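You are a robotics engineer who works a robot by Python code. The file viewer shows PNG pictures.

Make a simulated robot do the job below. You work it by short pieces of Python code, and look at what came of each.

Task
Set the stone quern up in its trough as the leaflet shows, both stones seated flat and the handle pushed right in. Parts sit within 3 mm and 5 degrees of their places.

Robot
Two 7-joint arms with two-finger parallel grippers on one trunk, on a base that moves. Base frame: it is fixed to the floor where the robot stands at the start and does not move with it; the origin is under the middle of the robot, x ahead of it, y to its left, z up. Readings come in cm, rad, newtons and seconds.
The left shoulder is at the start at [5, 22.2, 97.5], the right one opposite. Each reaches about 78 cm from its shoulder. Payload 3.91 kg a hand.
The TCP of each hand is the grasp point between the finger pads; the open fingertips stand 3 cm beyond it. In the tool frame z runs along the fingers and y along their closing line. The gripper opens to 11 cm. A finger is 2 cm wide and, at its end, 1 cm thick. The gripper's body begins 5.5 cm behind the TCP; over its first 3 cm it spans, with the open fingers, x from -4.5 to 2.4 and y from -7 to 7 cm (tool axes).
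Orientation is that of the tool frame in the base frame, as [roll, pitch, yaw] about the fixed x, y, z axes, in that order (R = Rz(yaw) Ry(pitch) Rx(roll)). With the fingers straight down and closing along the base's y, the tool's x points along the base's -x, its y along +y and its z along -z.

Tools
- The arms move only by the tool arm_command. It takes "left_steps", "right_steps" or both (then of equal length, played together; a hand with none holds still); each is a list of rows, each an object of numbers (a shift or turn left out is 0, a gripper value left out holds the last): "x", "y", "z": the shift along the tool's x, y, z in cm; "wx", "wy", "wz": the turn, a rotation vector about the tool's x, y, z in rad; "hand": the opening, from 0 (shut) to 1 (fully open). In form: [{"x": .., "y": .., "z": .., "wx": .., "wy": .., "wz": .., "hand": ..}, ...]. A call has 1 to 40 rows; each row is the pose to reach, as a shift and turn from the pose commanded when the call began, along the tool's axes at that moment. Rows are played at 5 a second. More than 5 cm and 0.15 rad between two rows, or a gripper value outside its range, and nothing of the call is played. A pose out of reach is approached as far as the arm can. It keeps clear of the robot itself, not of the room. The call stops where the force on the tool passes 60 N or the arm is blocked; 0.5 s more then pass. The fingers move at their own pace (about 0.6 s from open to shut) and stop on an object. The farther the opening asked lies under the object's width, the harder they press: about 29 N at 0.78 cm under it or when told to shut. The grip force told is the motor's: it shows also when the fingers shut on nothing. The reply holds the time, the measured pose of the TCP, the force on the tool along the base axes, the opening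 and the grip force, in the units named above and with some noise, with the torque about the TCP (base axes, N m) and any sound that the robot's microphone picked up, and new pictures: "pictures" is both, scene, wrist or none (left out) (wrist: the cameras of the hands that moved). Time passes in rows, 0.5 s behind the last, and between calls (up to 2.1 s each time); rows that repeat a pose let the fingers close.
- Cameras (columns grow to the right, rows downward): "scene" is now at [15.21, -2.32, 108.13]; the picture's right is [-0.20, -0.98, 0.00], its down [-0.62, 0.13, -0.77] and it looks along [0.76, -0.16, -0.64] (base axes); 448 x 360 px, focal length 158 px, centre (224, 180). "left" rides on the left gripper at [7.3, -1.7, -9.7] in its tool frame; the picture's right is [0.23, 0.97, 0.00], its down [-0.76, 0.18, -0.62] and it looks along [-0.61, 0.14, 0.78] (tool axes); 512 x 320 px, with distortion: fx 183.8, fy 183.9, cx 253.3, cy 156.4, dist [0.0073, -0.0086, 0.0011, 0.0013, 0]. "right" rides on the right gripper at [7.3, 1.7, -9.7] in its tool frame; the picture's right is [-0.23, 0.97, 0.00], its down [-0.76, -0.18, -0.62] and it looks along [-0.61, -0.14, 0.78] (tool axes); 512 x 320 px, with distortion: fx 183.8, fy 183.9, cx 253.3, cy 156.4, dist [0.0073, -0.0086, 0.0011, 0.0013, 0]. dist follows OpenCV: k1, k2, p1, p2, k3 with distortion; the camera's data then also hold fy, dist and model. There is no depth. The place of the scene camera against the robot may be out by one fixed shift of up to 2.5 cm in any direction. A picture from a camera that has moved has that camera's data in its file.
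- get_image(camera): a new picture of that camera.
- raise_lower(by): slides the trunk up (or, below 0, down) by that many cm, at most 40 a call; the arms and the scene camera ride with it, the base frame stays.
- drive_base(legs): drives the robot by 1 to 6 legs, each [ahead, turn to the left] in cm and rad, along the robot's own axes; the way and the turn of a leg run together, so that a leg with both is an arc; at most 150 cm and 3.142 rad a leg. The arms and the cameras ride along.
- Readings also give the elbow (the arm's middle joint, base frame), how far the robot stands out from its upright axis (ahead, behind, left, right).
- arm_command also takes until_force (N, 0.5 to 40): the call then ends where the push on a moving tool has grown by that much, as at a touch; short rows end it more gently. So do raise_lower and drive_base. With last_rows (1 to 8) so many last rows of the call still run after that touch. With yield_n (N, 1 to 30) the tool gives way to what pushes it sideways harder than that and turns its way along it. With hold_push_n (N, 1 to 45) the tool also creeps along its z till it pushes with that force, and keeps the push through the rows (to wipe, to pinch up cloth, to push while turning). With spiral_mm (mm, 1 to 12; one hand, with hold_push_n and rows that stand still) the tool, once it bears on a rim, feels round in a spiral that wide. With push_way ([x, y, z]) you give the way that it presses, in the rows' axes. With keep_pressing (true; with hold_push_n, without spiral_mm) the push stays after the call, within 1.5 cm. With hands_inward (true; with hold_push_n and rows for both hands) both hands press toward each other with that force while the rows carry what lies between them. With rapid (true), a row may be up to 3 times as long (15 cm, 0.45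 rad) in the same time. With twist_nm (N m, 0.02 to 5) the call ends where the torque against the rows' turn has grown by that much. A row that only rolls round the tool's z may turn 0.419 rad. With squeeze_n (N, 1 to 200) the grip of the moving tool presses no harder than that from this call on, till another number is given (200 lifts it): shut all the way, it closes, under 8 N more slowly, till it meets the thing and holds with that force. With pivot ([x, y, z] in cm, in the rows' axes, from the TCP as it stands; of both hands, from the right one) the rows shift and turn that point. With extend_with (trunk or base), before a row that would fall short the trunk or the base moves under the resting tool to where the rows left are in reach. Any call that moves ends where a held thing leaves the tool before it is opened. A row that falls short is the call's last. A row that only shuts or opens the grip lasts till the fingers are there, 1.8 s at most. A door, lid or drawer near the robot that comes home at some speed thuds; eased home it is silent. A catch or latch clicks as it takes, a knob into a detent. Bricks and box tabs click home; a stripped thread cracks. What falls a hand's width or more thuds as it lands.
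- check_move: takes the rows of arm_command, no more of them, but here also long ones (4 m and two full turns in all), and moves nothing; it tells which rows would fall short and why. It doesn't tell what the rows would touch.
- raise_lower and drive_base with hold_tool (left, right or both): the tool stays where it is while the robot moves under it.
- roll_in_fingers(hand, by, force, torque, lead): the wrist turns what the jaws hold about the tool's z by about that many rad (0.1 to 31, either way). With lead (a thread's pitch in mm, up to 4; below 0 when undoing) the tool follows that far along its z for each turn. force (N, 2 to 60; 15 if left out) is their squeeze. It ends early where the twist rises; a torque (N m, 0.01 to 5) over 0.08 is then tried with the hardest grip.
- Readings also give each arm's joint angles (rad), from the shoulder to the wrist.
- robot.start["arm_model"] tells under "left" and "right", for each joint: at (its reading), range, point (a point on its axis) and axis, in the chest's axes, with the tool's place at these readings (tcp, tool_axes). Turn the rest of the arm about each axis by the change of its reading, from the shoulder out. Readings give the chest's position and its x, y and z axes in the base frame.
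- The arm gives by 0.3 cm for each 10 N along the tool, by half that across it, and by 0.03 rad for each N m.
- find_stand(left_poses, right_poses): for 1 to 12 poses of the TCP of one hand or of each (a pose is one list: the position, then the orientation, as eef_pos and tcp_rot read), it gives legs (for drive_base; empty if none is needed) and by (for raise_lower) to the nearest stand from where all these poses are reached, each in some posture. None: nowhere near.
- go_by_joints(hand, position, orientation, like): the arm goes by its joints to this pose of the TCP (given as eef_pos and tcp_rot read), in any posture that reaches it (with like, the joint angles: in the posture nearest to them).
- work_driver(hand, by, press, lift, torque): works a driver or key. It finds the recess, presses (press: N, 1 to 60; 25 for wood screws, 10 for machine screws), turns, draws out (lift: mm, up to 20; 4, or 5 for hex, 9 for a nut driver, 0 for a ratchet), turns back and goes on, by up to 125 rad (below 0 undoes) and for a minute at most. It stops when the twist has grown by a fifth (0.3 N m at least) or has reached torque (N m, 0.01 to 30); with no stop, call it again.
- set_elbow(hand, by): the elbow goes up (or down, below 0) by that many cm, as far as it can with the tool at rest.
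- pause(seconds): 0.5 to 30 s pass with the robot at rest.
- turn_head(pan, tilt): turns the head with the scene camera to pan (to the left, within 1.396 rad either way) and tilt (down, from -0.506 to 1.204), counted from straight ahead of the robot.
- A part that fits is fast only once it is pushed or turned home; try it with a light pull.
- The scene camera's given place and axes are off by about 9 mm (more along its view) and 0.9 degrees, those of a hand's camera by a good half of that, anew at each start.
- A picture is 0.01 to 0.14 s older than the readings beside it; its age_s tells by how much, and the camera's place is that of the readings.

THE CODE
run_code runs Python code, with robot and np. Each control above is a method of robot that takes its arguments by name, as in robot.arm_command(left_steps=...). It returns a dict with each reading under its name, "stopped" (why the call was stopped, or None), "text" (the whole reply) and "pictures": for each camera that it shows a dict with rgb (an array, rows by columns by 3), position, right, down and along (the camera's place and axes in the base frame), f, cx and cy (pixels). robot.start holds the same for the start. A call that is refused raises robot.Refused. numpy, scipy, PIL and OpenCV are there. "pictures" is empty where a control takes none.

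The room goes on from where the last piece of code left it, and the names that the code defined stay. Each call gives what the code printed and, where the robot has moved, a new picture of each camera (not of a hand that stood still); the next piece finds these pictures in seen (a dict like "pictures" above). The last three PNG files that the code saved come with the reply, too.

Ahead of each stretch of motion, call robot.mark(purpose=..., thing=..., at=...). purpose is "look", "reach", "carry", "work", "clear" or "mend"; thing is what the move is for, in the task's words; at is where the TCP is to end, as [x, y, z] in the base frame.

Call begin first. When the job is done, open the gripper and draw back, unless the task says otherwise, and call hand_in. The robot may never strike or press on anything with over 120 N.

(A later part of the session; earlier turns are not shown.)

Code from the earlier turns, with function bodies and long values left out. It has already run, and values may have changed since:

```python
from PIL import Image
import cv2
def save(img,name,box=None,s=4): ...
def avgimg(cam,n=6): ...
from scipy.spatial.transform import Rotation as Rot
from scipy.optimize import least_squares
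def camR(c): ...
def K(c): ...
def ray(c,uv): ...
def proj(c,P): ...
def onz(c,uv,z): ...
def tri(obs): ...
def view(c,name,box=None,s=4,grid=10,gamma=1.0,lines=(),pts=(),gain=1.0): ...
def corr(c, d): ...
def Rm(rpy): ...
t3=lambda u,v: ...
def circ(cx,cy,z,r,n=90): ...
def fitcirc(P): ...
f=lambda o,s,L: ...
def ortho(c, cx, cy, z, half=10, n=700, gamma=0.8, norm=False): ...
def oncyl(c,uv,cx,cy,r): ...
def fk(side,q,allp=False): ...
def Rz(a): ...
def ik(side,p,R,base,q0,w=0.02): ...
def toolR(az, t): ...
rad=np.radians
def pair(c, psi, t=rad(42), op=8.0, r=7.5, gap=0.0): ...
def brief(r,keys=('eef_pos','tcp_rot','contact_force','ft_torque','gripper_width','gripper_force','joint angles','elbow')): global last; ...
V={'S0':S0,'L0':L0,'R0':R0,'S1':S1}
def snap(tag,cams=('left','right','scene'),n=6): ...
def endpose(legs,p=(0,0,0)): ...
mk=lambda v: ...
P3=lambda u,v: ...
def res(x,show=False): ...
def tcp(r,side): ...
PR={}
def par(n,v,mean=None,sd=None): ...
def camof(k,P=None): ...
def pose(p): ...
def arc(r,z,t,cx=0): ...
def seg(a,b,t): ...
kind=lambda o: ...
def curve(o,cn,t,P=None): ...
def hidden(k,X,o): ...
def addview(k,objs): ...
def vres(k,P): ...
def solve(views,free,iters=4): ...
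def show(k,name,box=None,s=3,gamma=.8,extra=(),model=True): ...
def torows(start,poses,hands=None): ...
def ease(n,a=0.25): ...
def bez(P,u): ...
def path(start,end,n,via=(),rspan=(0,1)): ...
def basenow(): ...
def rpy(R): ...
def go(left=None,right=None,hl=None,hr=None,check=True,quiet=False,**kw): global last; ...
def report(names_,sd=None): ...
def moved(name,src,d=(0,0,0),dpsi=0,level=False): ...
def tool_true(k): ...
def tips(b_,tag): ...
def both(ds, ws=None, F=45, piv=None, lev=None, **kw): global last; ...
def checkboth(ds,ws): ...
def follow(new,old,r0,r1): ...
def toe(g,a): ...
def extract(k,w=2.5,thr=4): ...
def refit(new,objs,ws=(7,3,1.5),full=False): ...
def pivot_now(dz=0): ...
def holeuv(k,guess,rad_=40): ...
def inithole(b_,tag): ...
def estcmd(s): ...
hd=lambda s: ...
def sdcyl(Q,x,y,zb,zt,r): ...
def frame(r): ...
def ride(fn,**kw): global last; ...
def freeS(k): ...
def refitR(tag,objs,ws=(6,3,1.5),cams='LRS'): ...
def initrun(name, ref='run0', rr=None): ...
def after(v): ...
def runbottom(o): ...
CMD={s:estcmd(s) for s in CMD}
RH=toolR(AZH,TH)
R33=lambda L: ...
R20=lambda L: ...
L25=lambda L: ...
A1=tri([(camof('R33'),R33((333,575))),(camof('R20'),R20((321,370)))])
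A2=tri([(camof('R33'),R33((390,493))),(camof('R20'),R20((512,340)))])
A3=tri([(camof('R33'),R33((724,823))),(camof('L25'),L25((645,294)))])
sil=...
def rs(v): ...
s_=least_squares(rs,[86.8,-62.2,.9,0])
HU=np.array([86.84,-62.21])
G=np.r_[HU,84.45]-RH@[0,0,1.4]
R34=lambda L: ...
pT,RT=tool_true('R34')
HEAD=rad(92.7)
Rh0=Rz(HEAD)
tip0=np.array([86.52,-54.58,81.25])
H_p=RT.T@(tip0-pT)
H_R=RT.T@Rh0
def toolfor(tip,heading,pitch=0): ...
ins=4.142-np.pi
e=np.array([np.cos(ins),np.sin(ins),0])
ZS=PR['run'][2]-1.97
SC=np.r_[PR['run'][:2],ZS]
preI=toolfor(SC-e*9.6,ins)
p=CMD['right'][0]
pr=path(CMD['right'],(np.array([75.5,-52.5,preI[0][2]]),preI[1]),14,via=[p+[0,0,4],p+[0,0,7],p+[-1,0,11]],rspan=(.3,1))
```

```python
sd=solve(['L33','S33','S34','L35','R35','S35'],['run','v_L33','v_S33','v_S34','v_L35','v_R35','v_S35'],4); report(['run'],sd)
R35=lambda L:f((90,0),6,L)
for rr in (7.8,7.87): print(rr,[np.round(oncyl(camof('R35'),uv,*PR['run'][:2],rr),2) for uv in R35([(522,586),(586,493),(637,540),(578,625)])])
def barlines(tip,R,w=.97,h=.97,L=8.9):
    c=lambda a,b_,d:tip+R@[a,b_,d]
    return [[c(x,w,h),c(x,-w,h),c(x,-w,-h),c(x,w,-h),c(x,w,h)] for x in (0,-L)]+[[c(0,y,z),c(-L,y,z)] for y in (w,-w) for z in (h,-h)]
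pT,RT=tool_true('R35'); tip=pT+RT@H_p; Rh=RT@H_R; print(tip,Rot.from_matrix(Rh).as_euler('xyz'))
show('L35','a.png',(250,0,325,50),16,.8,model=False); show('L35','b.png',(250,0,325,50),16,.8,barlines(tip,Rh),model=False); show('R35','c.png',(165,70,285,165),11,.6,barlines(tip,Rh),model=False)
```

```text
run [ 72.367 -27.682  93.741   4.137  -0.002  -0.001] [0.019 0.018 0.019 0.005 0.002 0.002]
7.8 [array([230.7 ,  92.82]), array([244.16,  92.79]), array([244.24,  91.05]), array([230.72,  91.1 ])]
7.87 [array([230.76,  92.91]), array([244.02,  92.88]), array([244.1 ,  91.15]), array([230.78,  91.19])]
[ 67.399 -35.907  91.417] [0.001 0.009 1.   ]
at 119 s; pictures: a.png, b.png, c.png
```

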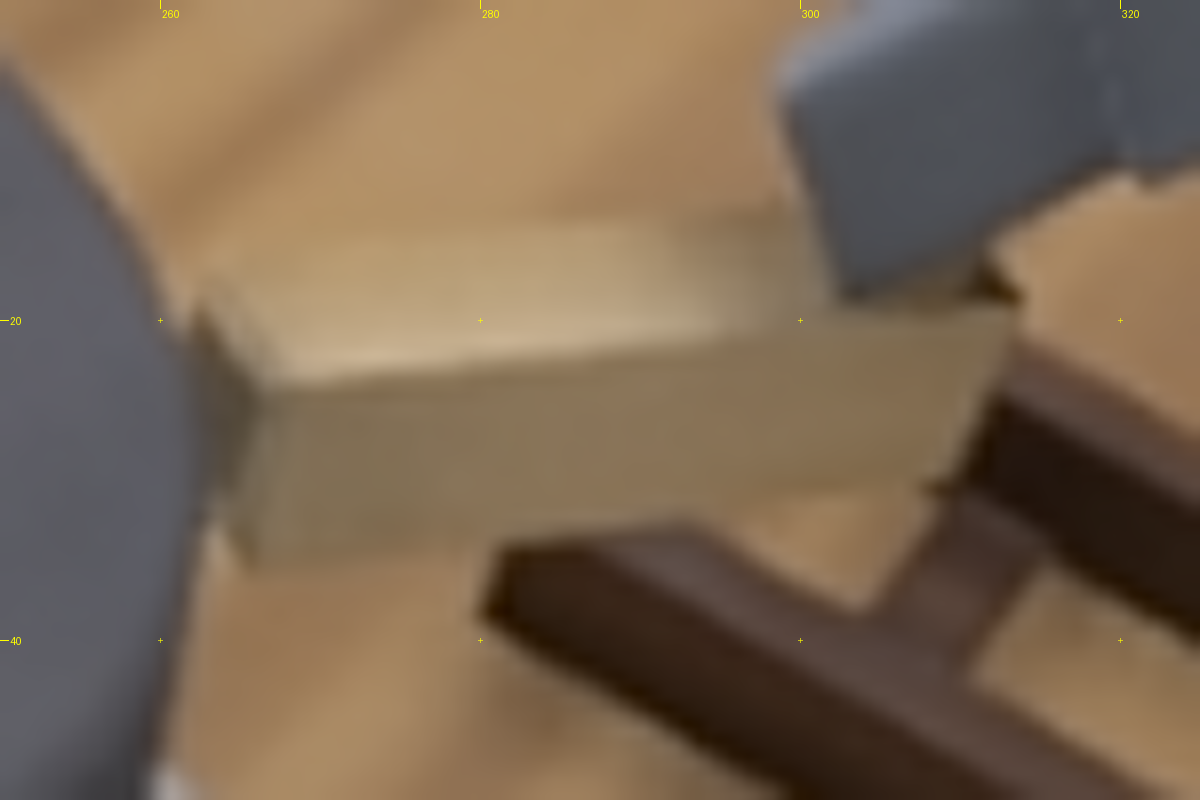

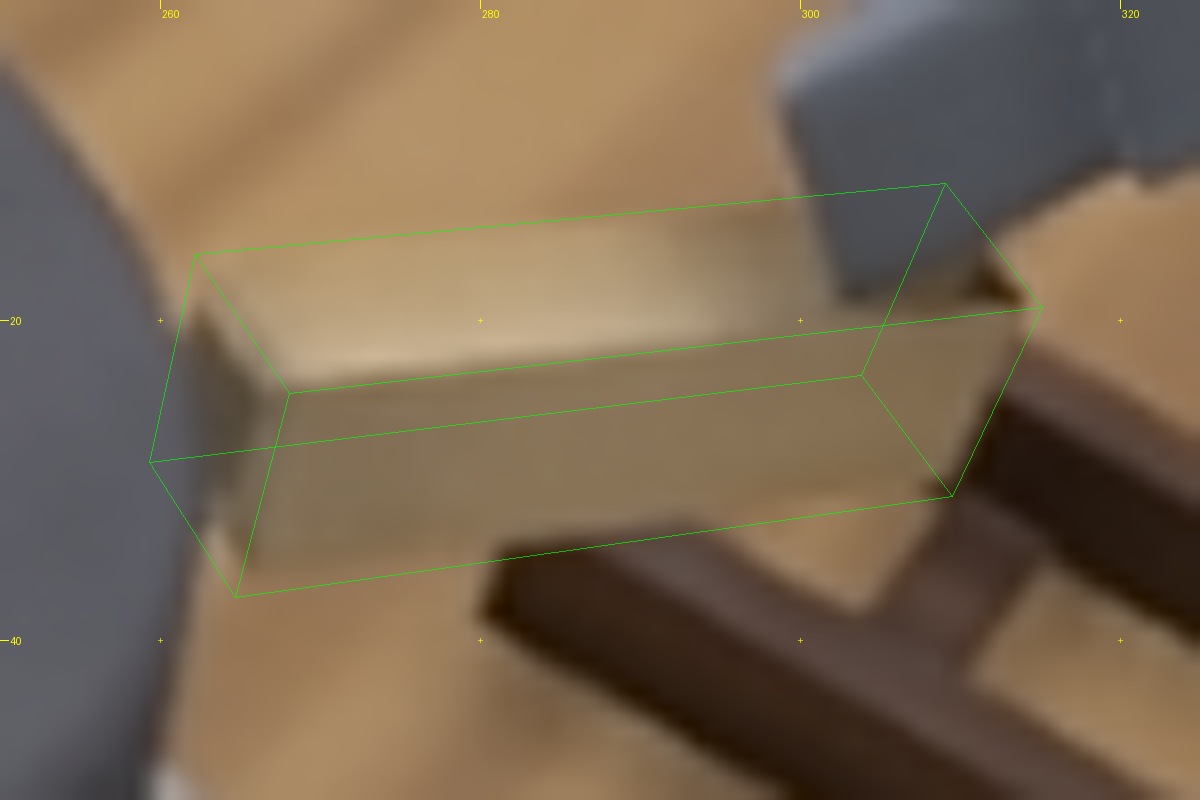

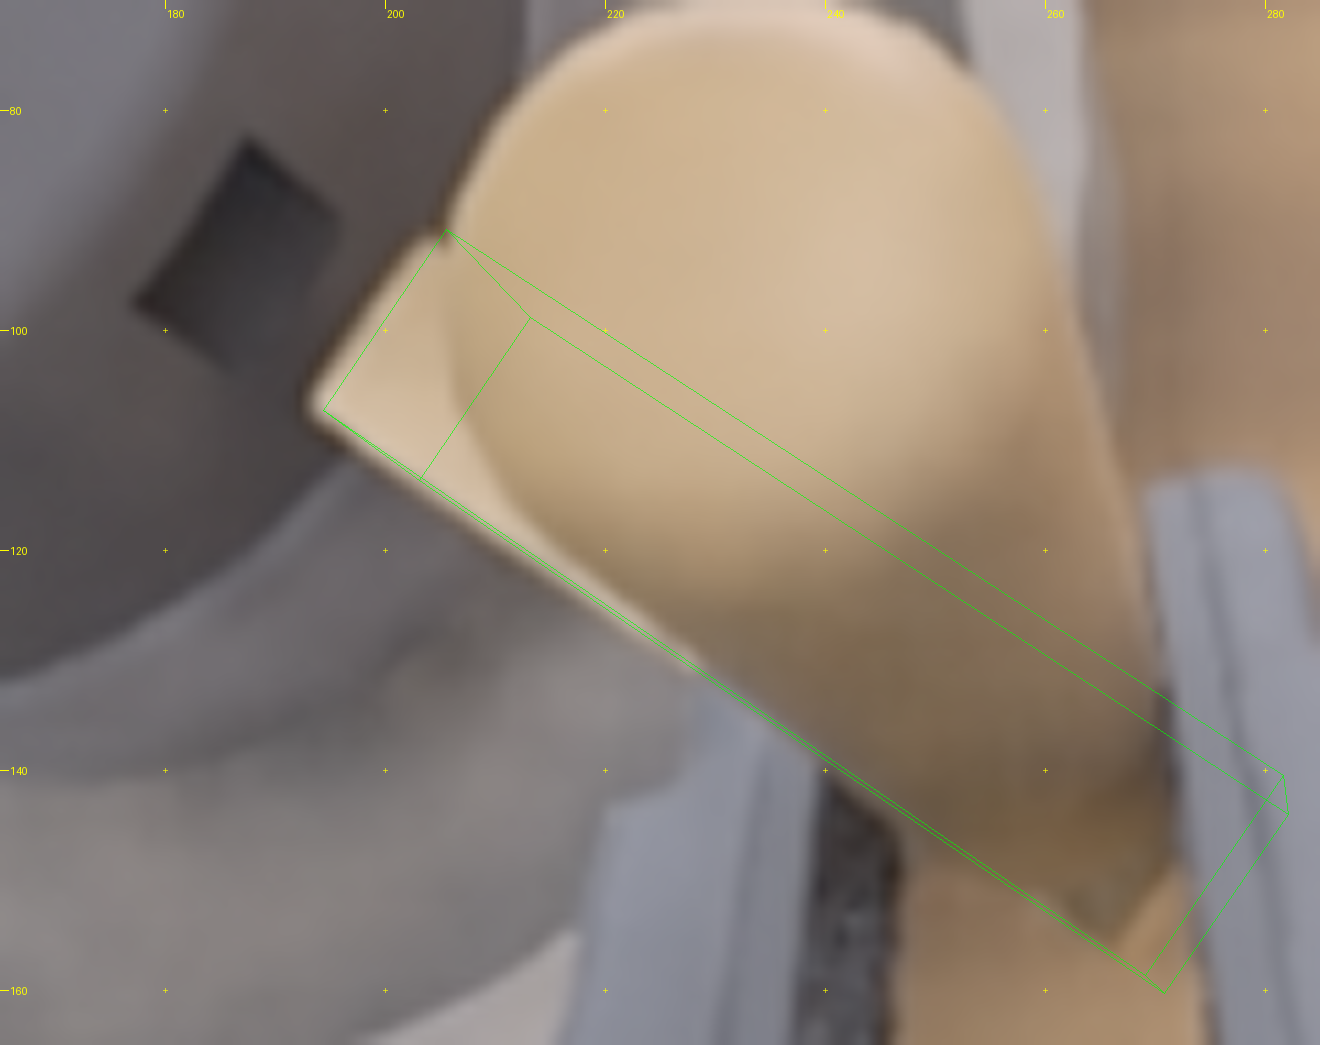

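```python
La=lambda L:f((250,0),16,L); Ra=lambda L:f((165,70),11,L)
obsE=[('L35',La([(300,382),(500,362),(700,340),(1000,308)]),(1,1)),('L35',La([(270,567),(510,540),(680,518),(930,483)]),(1,-1)),('L35',La([(400,238),(600,222),(760,210)]),(-1,1)),
('R35',Ra([(340,436),(500,545),(680,668),(1080,932)]),(1,1)),('R35',Ra([(438,237),(440,238)]),(-1,1)),('R35',Ra([(345,343),(390,278)]),None)]
def ld(c,A,B,uv):
    a,b_=proj(c,[A,B]); t=(b_-a)/np.linalg.norm(b_-a); return (uv-a)@[-t[1],t[0]]
def rs(v):
    R=Rot.from_euler('xyz',[0,v[3],v[4]]).as_matrix(); w=v[5]; o=[]
    for k,uv,sg in obsE:
        A,B=([0,sg[0]*w,sg[1]*w],[-8.7,sg[0]*w,sg[1]*w]) if sg else ([-.05,w,w],[-.05,-w,w])
        o+=list(ld(camof(k),v[:3]+R@A,v[:3]+R@B,uv))
    return np.array(o)
s_=least_squares(rs,[*tip,0,1,.9]); print(s_.x,s_.fun)
tipm=s_.x[:3]; Rhm=Rot.from_euler('xyz',[0,s_.x[3],s_.x[4]]).as_matrix()
ins=rad(237.4)-np.pi; e=np.array([np.cos(ins),np.sin(ins),0]); n_=np.array([-e[1],e[0],0]); SC=np.r_[PR['run'][:2],91.95]
print('along, left, up',(tipm-SC)@e,(tipm-SC)@n_,(tipm-SC)[2],'yaw off',s_.x[4]-ins)
```

```text
[ 67.387 -35.719  91.622  -0.004   1.003   0.917] [ 0.078  0.089 -0.023 -0.13  -0.367 -0.147 -0.17  -0.367  0.315  0.338  0.406  0.459  0.43   0.425 -0.285 -0.502 -0.525 -0.048  0.048]
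along, left, up -9.453135126381737 -0.13490022224501902 -0.3278842327094793 yaw off 0.0013602246700217258
at 119 s; pictures: none, as the robot has not moved
```

```python
H_p=RT.T@(tipm-pT); H_R=RT.T@Rhm
p=CMD['right'][0]; Rr=CMD['right'][1]; c_=n_*.135+[0,0,.35]
A=[.2,.6,1.0,1.35,1.65,1.95,2.3]+list(np.arange(2.75,6.9,.45))
robot.mark(purpose='work',thing='handle',at=[float(v) for v in tcp(last,'right')[0]+c_+e*6.2])
P0=p+c_; M0=tcp(last,'right')[0]+c_
r=go(right=[(p+c_*min(1,(i+1)/2)+e*a,Rr) for i,a in enumerate(A)],until_force=10)
def hstate(tag):
    snap(tag); refitR(tag,['trough','bed','run'],ws=(4,2,1.5))
    pT,RT=tool_true('R'+tag); t_=pT+RT@H_p; print('along,left,up',(t_-SC)@e,(t_-SC)@n_,(t_-SC)[2],'F',[np.array(last['right_contact_force'])@a for a in (e,n_,[0,0,1])])
    B=barlines(t_,RT@H_R,.917,.917,8.75)
    show('L'+tag,'a.png',(200,0,325,80),10,.8,B,model=False); show('R'+tag,'b.png',(165,60,295,175),9,.6,B,model=False); show('S'+tag,'c.png',(200,80,340,200),8,.7,model=False)
hstate('36')
```

```text
t: 120.8
left_eef_pos: [57.44, -13.98, 98.08]
left_tcp_rot: [3.138, -1.084, -1.121]
left_contact_force: [-0.8, 0.4, -0.3]
left_ft_torque: [-0.02, 0.0, -0.01]
left_gripper_width: 10.99
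left_gripper_force: 0.1
left_joint angles: [1.529, 1.187, -1.925, 2.126, -1.131, 0.215, -0.724]
left_elbow: [33.7, 22.93, 116.46]
right_eef_pos: [63.0, -40.62, 96.26]
right_tcp_rot: [3.134, -0.775, 0.208]
right_contact_force: [-1.9, -2.8, 1.6]
right_ft_torque: [0.03, -0.03, -0.02]
right_gripper_width: 2.14
right_gripper_force: 28.5
right_joint angles: [1.082, 0.866, -1.316, 2.176, -2.59, 1.276, 1.134]
right_elbow: [39.49, -70.09, 108.49]
right joints allow a turn about the tool's z of: [2.443, -4.887]
trunk travel left (down, up): [-41.9, 6.3]
robot x, y, heading: [15.76, -26.31, 0.003]
stands out: [50.3, 29.3, 55.8, 50.1]
chest position: [15.71, -26.46, 117.74]
chest axes: [[1.0, 0.0002, 0.0003], [-0.0002, 1.0, 0.0002], [-0.0003, -0.0002, 1.0]]
head pan, tilt: [0.202, 0.949]
stops so far: 1, the hardest at 105 N
stopped in row 9 (right hand): the force on the tool changed by as much as was asked; the commanded pose now lies on the row's line, as far along as the tool got
right off aim [-2.566 -4.09  -0.152] [-0.011  0.004 -0.007]
STOPPED stopped in row 9 (right hand): the force on the tool changed by as much as was asked; the commanded pose now lies on the row's line, as far along as the tool got
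{'L36': (0.12, 166), 'R36': (0.13, 146), 'S36': (0.13, 181)}
along,left,up -7.485878542108957 0.25839725407821185 0.06297675981137729 F [np.float64(-3.3825312031330528), np.float64(0.09210135629436347), np.float64(1.6)]
at 121 s; pictures: scene, right, a.png, b.png, c.png
```

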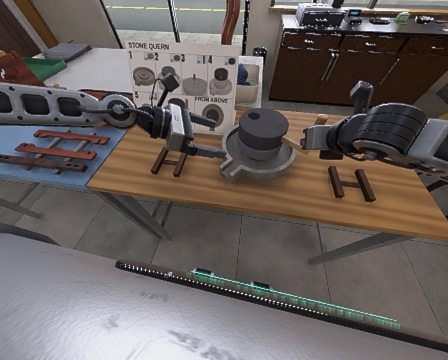

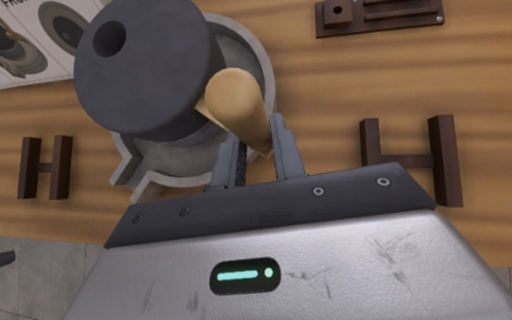

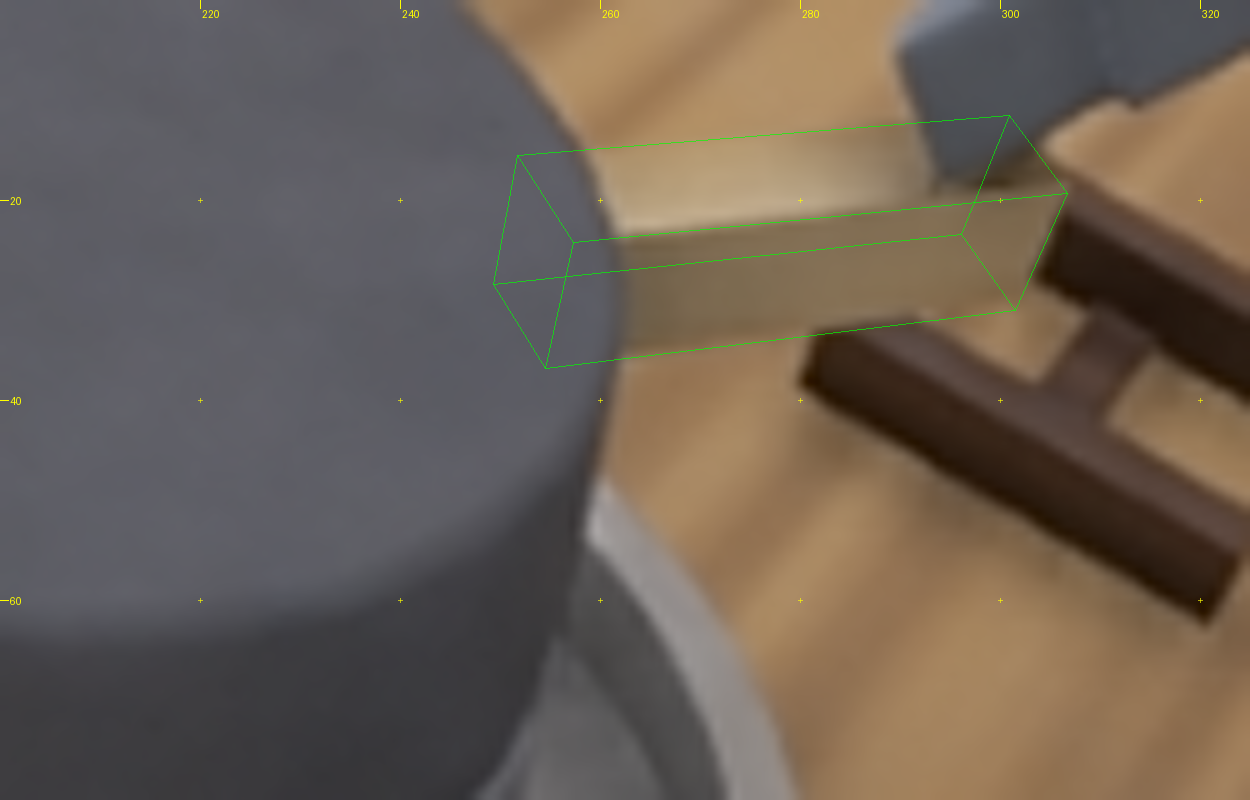

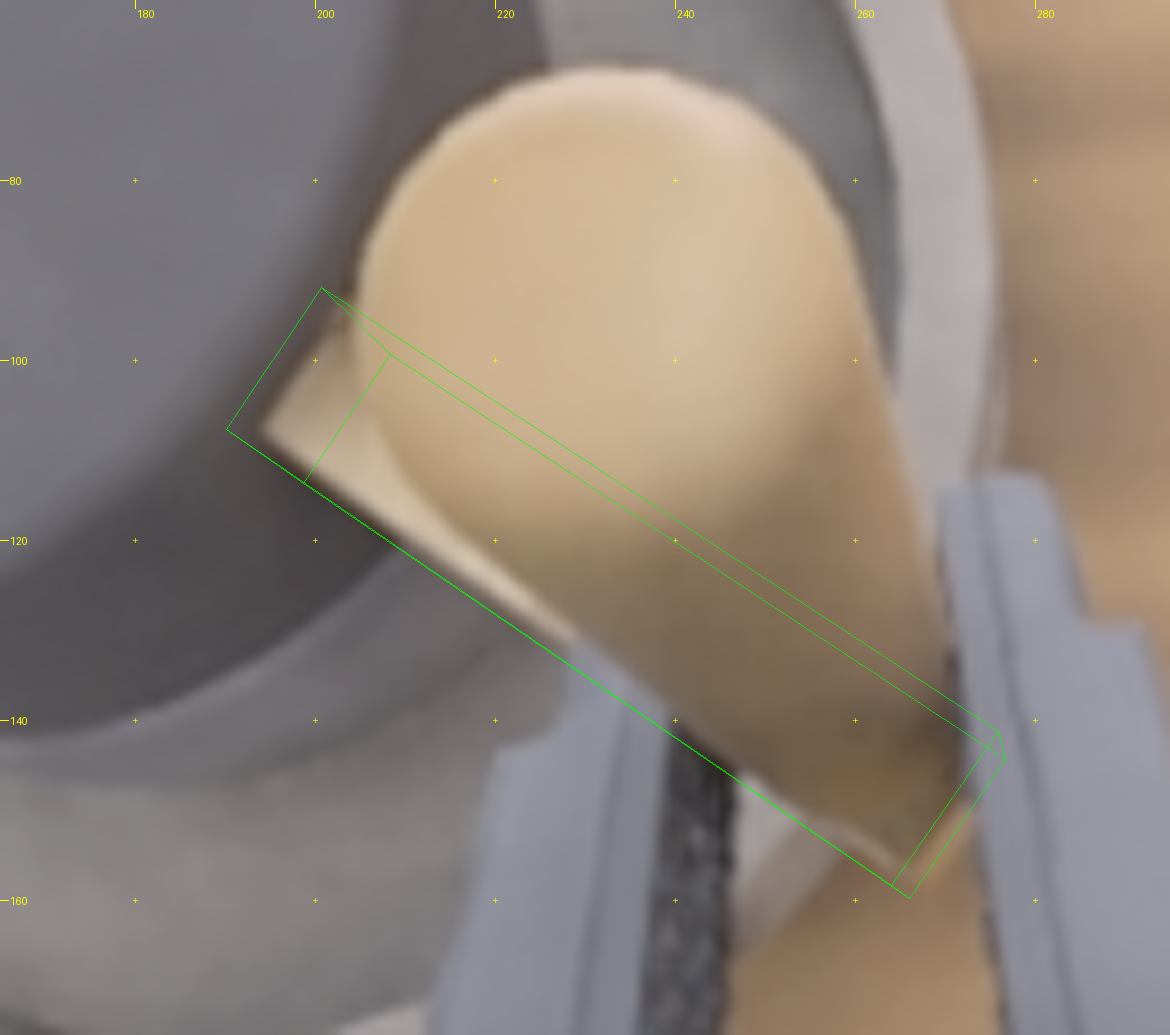

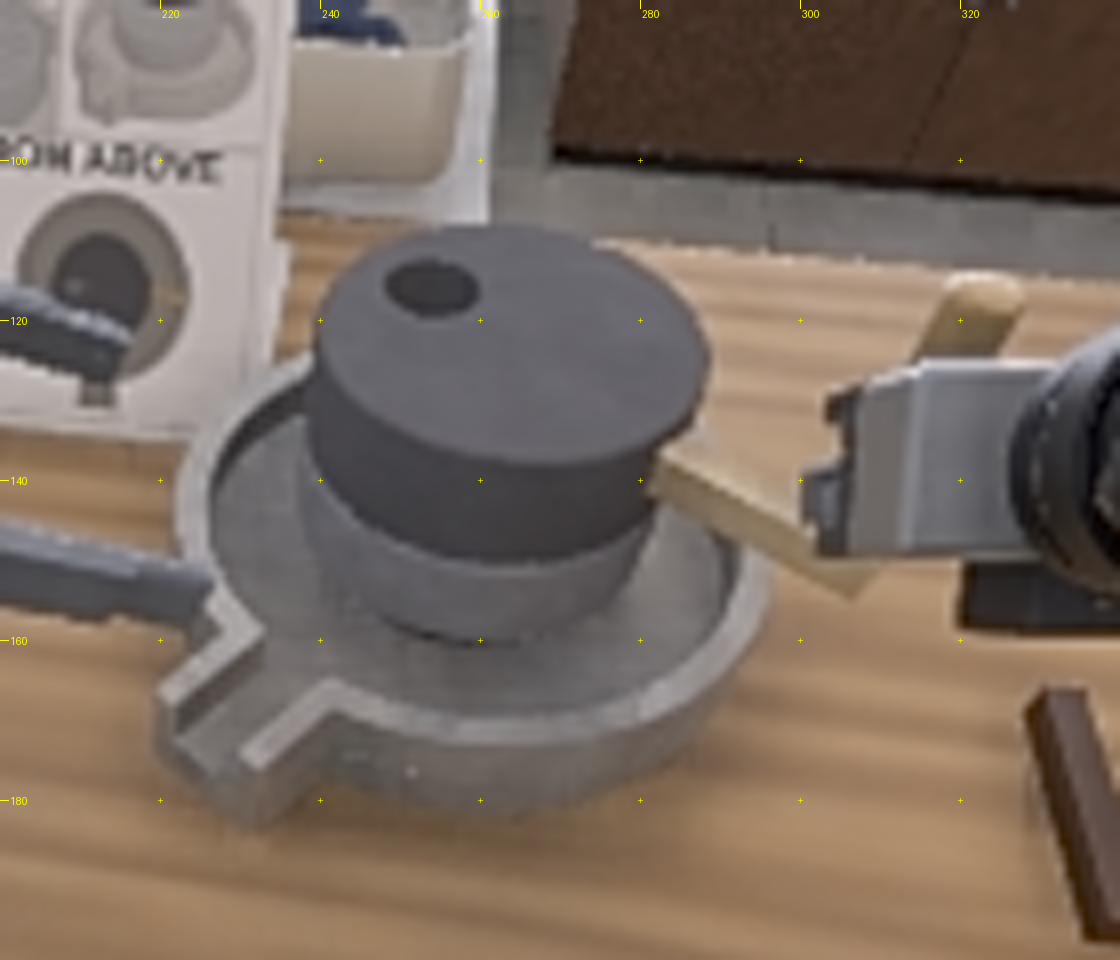

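```python
def sockline(r_=7.77):
    c=lambda y,z:SC-e*r_+n_*y+[0,0,z]
    return [[c(.915,.9),c(-.915,.9),c(-.915,-.9),c(.915,-.9),c(.915,.9)]]
show('R36','a.png',(180,80,280,165),12,.6,model=False); show('R36','b.png',(180,80,230,125),22,.6,sockline(),model=False); show('L36','c.png',(250,0,325,50),16,.8,model=False)
```

```text
at 121 s; pictures: a.png, b.png, c.png
```

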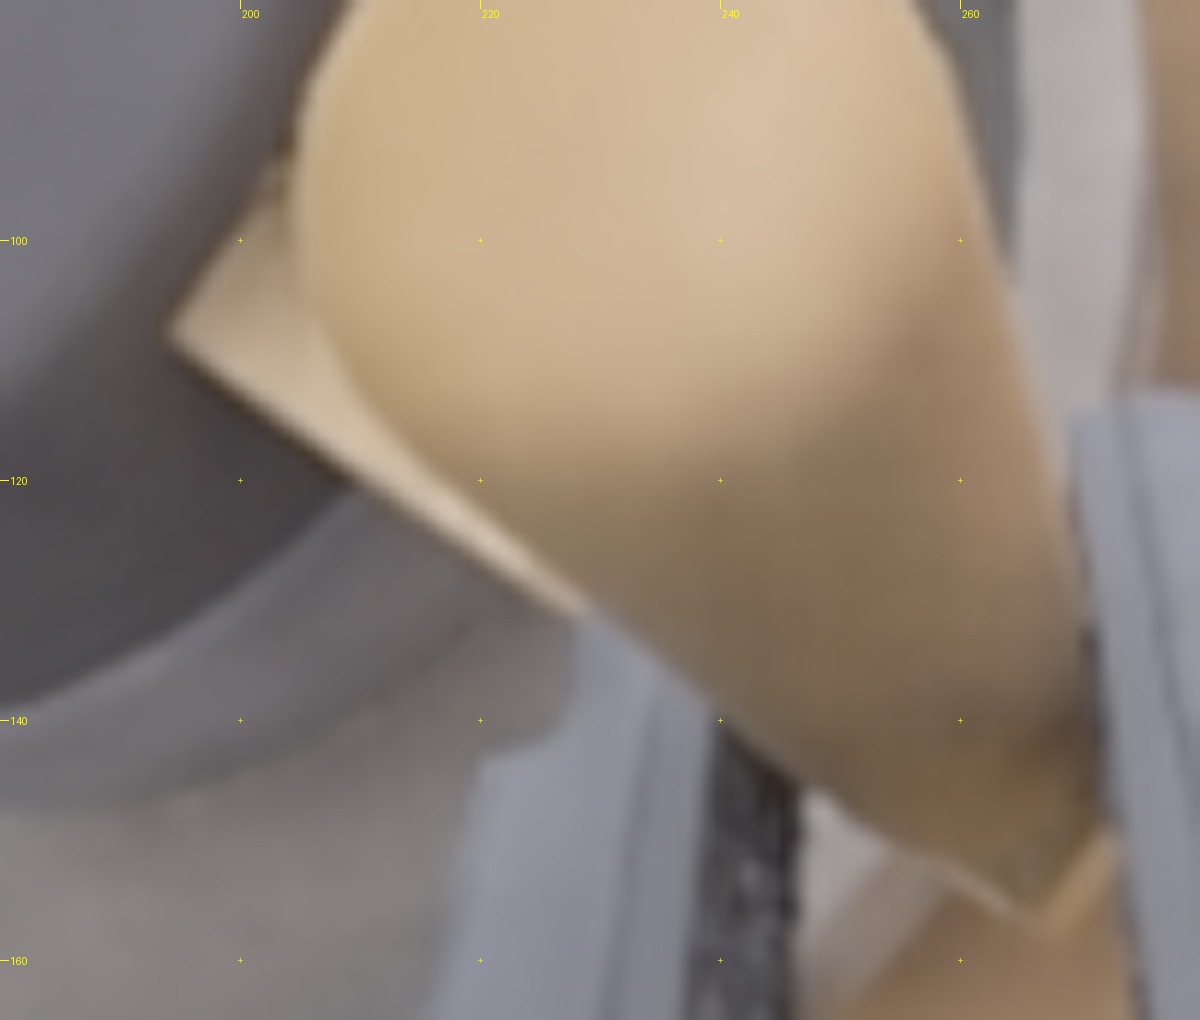

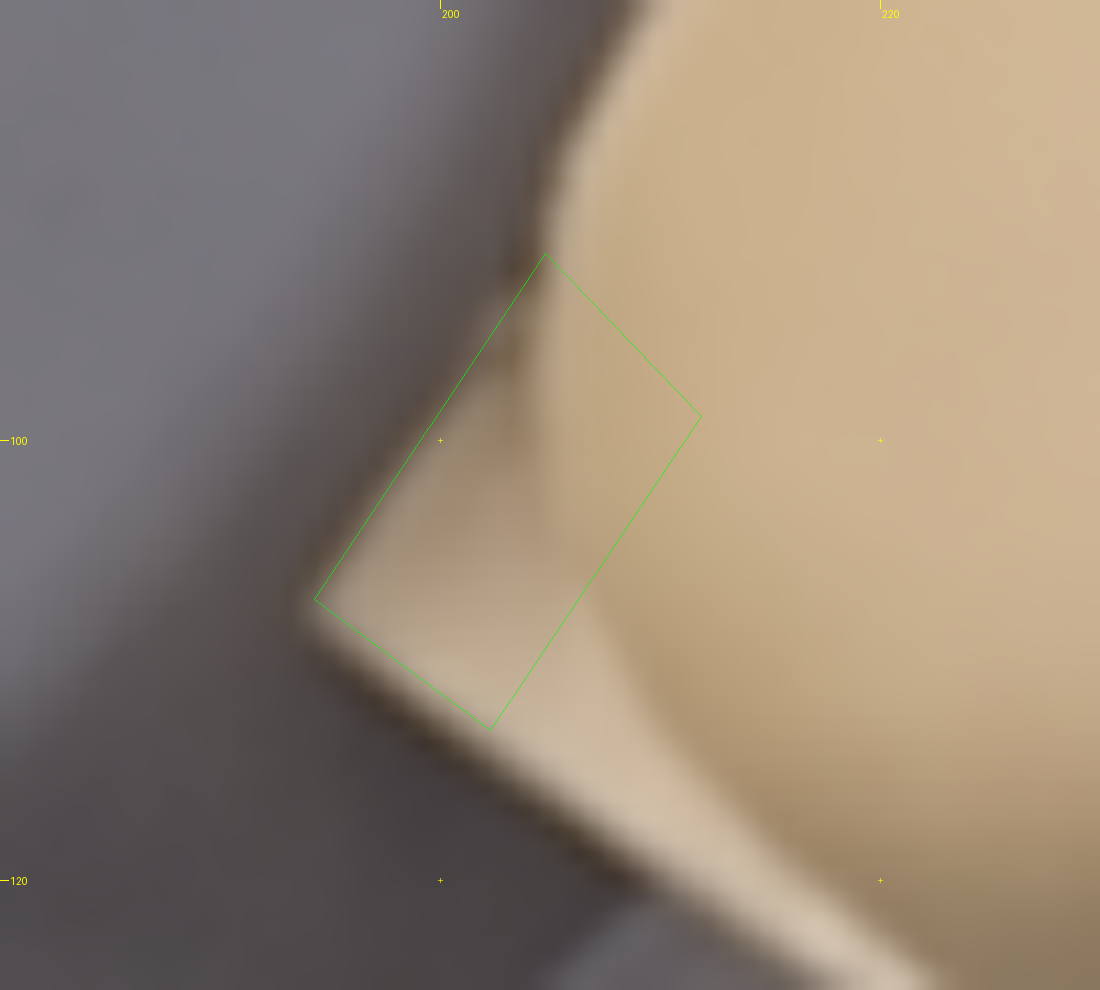

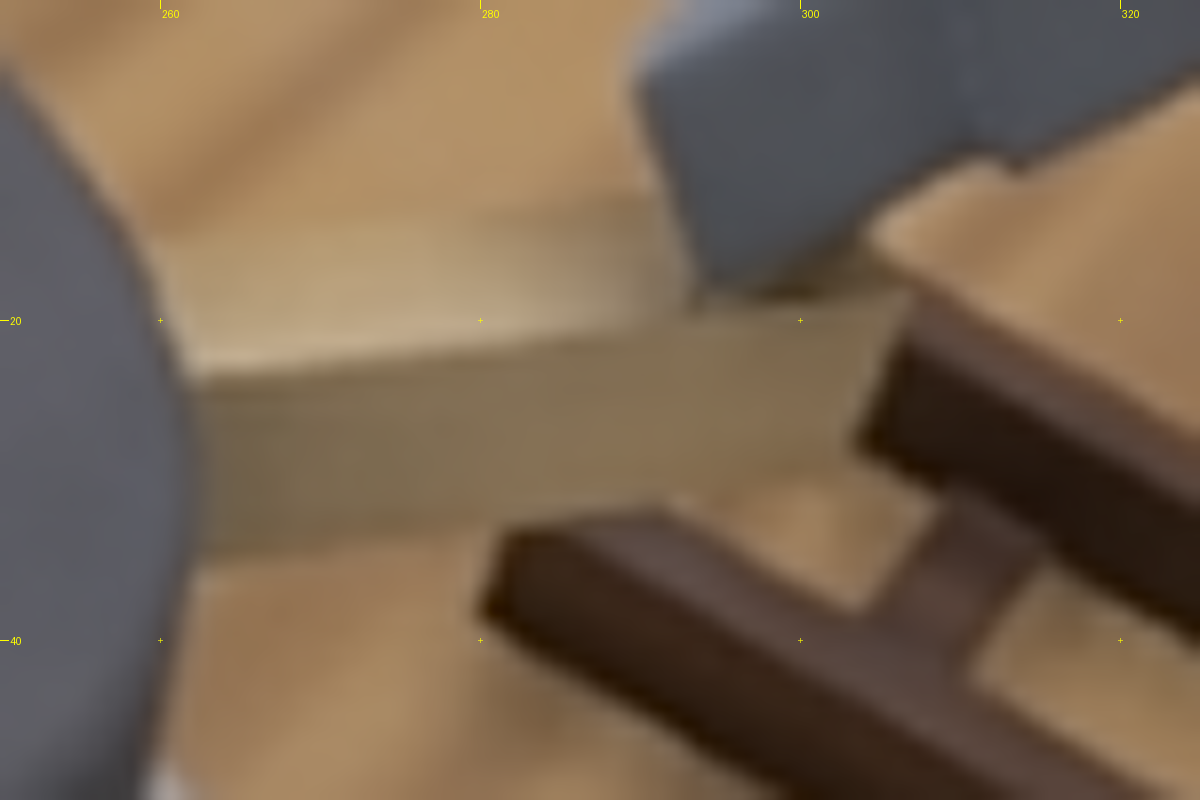

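```python
def fitrun(tag,cams='LRS'):
    moved('run'+tag,'run'); ks=[c+tag for c in cams]
    for k in ks: V[k]['objs']=['trough','bed','run'+tag]
    sd=refit(ks,None,ws=(2,1.5)); report(['run','run'+tag],sd)
fitrun('36')
Rb=lambda L:f((180,80),12,L)
obsE=[('L36',La([(210,375),(400,357),(600,335),(890,302)]),(1,1)),('L36',La([(210,570),(520,526),(650,506),(830,480)]),(1,-1)),('L36',La([(200,240),(480,214),(630,198)]),(-1,1)),
('R36',Rb([(200,365),(400,505),(570,618),(1010,912)]),(1,1))]
def rs2(v): return np.r_[rs(np.r_[SC-e*7.55+n_*v[0]+[0,0,v[1]],v[2],ins+v[3],.917])]
s_=least_squares(rs2,[0,0,0,0]); print('left, up, pitch(down+), yaw',s_.x,s_.fun)
print('hand off line',[(tcp(last,'right')[0]-M0)@a for a in (e,n_,[0,0,1])])
```

```text
{'L36': (0.13, 167), 'R36': (0.12, 146), 'S36': (0.13, 180)}
run [ 72.367 -27.682  93.741   4.137  -0.002  -0.001] 
run36 [ 72.344 -27.665  93.741   4.139   0.003  -0.003] [0.024 0.022 0.026 0.006 0.003 0.003]
left, up, pitch(down+), yaw [ 0.162 -0.032  0.01   0.001] [-0.261 -0.012  0.06   0.096 -0.165 -0.176 -0.276 -0.311  0.283  0.356  0.266 -0.171  0.199  0.099 -0.055]
hand off line [np.float64(1.9393992244779654), np.float64(0.32187049378818905), np.float64(0.14000000000001478)]
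at 121 s; pictures: none, as the robot has not moved
```

```python
p=tcp(last,'right')[0]; CMD['right']=(p,Rr); c_=-n_*.2+[0,0,.02]
A=[-.2,-.2,.05,.35,.7,1.1]+list(np.arange(1.55,5.0,.45))
r=go(right=[(p+c_*min(1,(i+1)/2)+e*a,Rr) for i,a in enumerate(A)],until_force=12)
hstate('37')
```

```text
t: 124.3
left_eef_pos: [57.44, -13.98, 98.1]
left_tcp_rot: [3.137, -1.086, -1.123]
left_contact_force: [0.3, 0.8, -0.6]
left_ft_torque: [0.04, -0.04, -0.01]
left_gripper_width: 10.99
left_gripper_force: 0.1
left_joint angles: [1.529, 1.187, -1.923, 2.128, -1.131, 0.216, -0.724]
left_elbow: [33.7, 22.93, 116.46]
right_eef_pos: [65.17, -37.54, 96.38]
right_tcp_rot: [3.139, -0.776, 0.208]
right_contact_force: [-2.4, -3.0, 0.7]
right_ft_torque: [0.03, -0.12, -0.03]
right_gripper_width: 2.14
right_gripper_force: 29.2
right_joint angles: [1.101, 0.73, -1.314, 2.063, -2.595, 1.304, 1.124]
right_elbow: [41.97, -67.32, 107.51]
right joints allow a turn about the tool's z of: [2.443, -5.061]
trunk travel left (down, up): [-41.9, 6.3]
robot x, y, heading: [15.76, -26.3, 0.003]
stands out: [52.6, 29.3, 55.8, 47.1]
chest position: [15.71, -26.47, 117.73]
chest axes: [[1.0, 0.0003, 0.0004], [-0.0003, 1.0, 0.0004], [-0.0004, -0.0004, 1.0]]
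head pan, tilt: [0.202, 0.949]
stops so far: 1, the hardest at 105 N
stopped in row 14 (right hand): the force on the tool changed by as much as was asked; the commanded pose now lies on the row's line, as far along as the tool got
right off aim [-0.531 -0.772  0.1  ] [-0.007  0.004 -0.004]
STOPPED stopped in row 14 (right hand): the force on the tool changed by as much as was asked; the commanded pose now lies on the row's line, as far along as the tool got
{'L37': (0.23, 167), 'R37': (0.23, 126), 'S37': (0.13, 165)}
along,left,up -3.734030991716743 0.10408711215719035 0.13298168567271773 F [np.float64(-3.820407075037914), np.float64(0.4055733977965642), np.float64(0.7)]
at 124 s; pictures: scene, right, a.png, b.png, c.png
```

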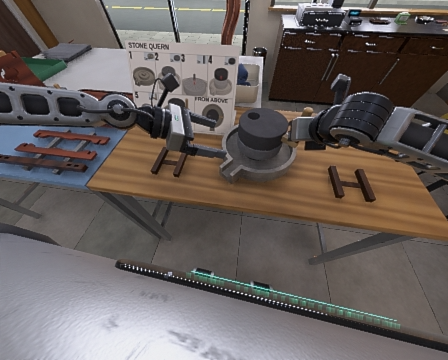

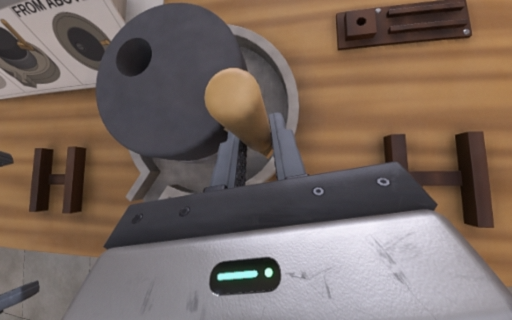

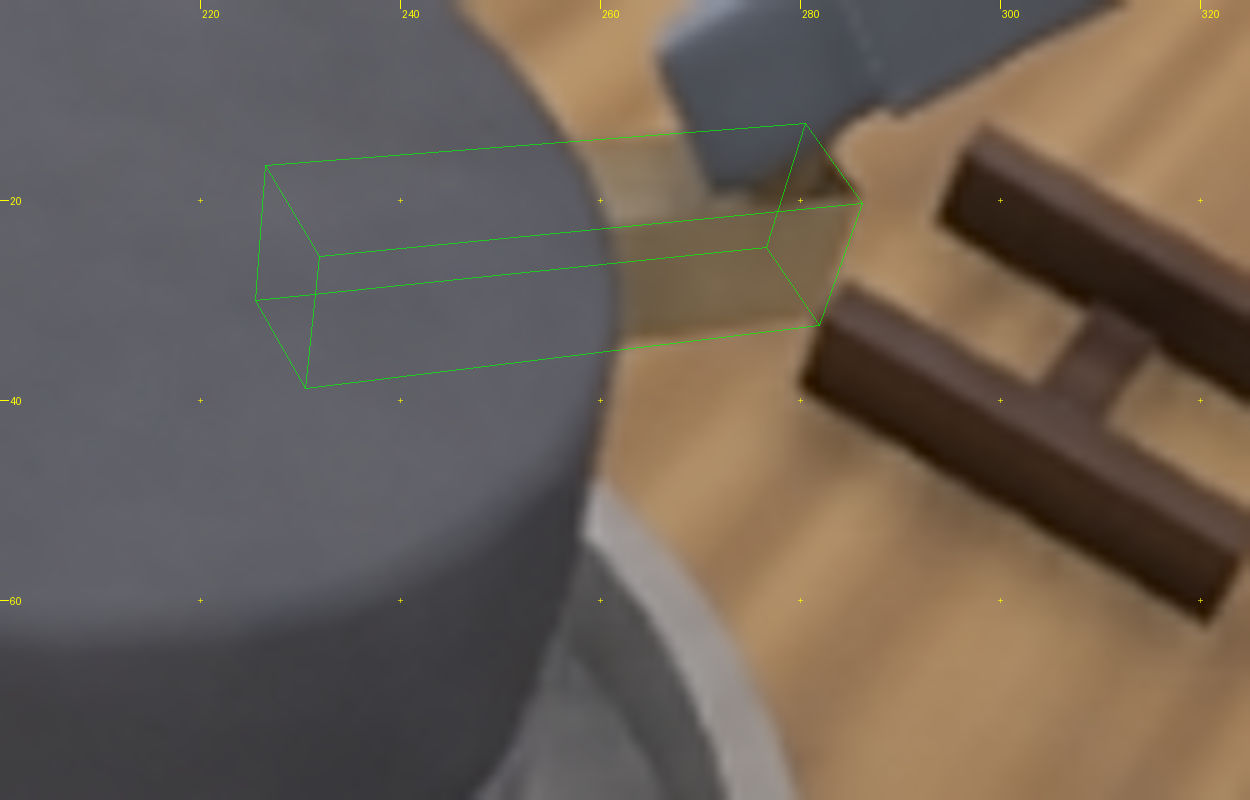

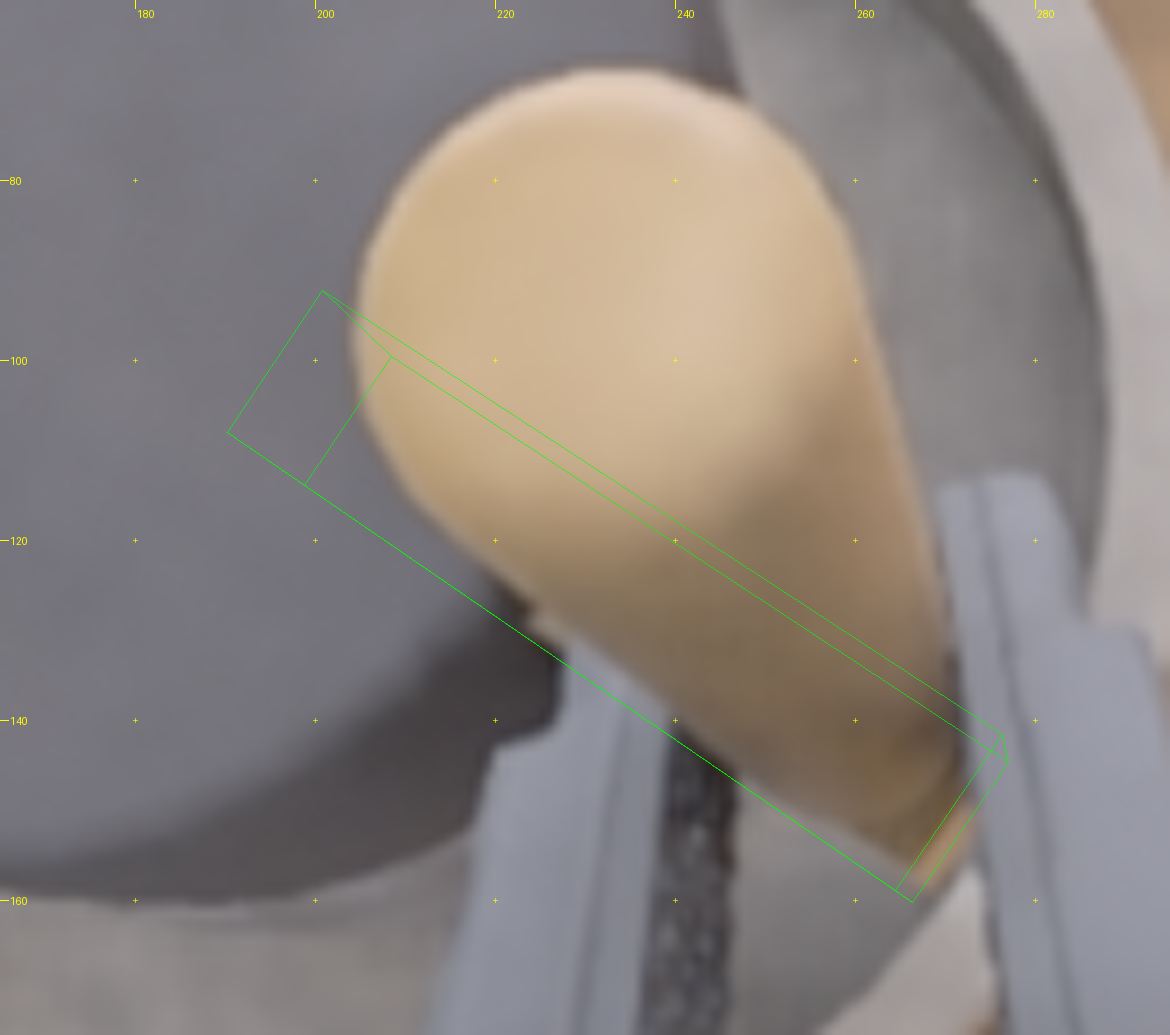

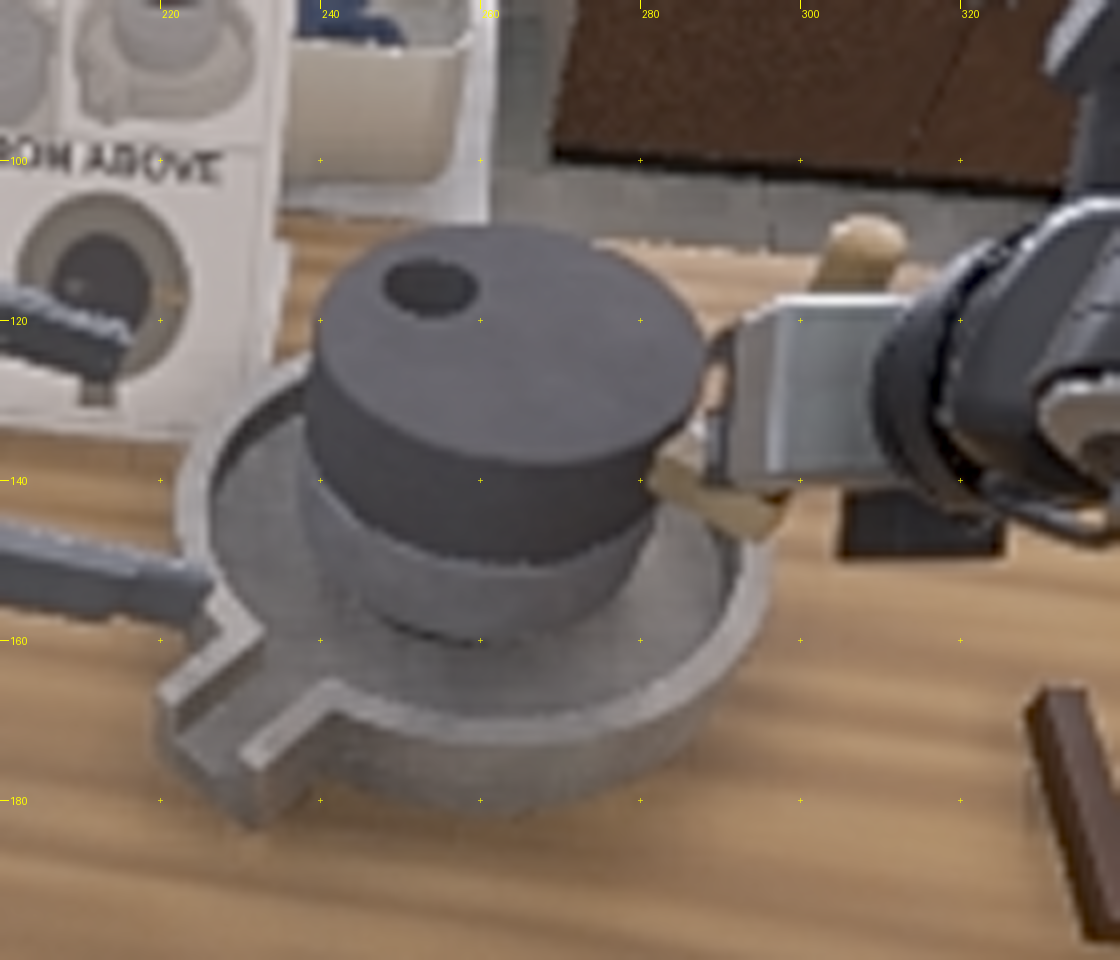

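```python
fitrun('37'); print(PR['trough'])
# leaflet plane from its corners
BL=tri([(camof('S2'),P3(330,373)),(camof('L2'),P3(1207,444))]); TLc=tri([(camof('S2'),P3(258,30)),(camof('S0'),(101.2,47.5))]); TRc=tri([(camof('S2'),P3(710,46)),(camof('S0'),(217,47.2))]); print(BL,TLc,TRc)
ux=np.array([np.sin(.046),-np.cos(.046),0]); top=(TLc[0]+TRc[0])/2-BL[0]; uy=top-ux*(top@ux); uy/=np.linalg.norm(uy); print(uy)
def rect(k,c0=(33.8,7.5),half=6.5,n=700):
    g_=(np.arange(n)+.5)/n*2*half-half; X=BL[0]+ux*(c0[0]+g_[None,:,None])+uy*(c0[1]-g_[:,None,None])
    uv=proj(camof(k),X.reshape(-1,3)).reshape(n,n,2).astype(np.float32)-.5
    return np.clip(cv2.remap(V[k]['f32'].astype(np.float32),uv[...,0],uv[...,1],cv2.INTER_CUBIC)*1.5,0,255).astype(np.uint8)
Image.fromarray(np.hstack([rect('L33'),rect('L12')])).save('a.png')
pT,RT=tool_true('R37'); up_=pT+RT@(H_p+H_R@[-7.7,0,0]); print('grip from axis',np.hypot(*(up_[:2]-PR['run37'][:2])))
```

```text
{'L37': (0.13, 167), 'R37': (0.11, 126), 'S37': (0.13, 166)}
run [ 72.367 -27.682  93.741   4.137  -0.002  -0.001] 
run37 [ 72.359 -27.593  93.763   4.142   0.001  -0.002] [0.026 0.022 0.028 0.006 0.003 0.003]
[ 72.223 -27.624  84.524   2.576   0.     -0.   ]
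(array([77.61, 25.72, 80.19]), [array([-0.2, -0.1]), array([-0.3, -0.1])]) (array([ 92.12,  25.6 , 106.29]), [array([0.3, 0.4]), array([-0.2, -0.3])]) (array([ 95.38, -15.64, 106.16]), [array([0. , 0.2]), array([-0. , -0.1])])
[0.503 0.023 0.864]
grip from axis 11.480815177622787
at 124 s; pictures: a.png
```

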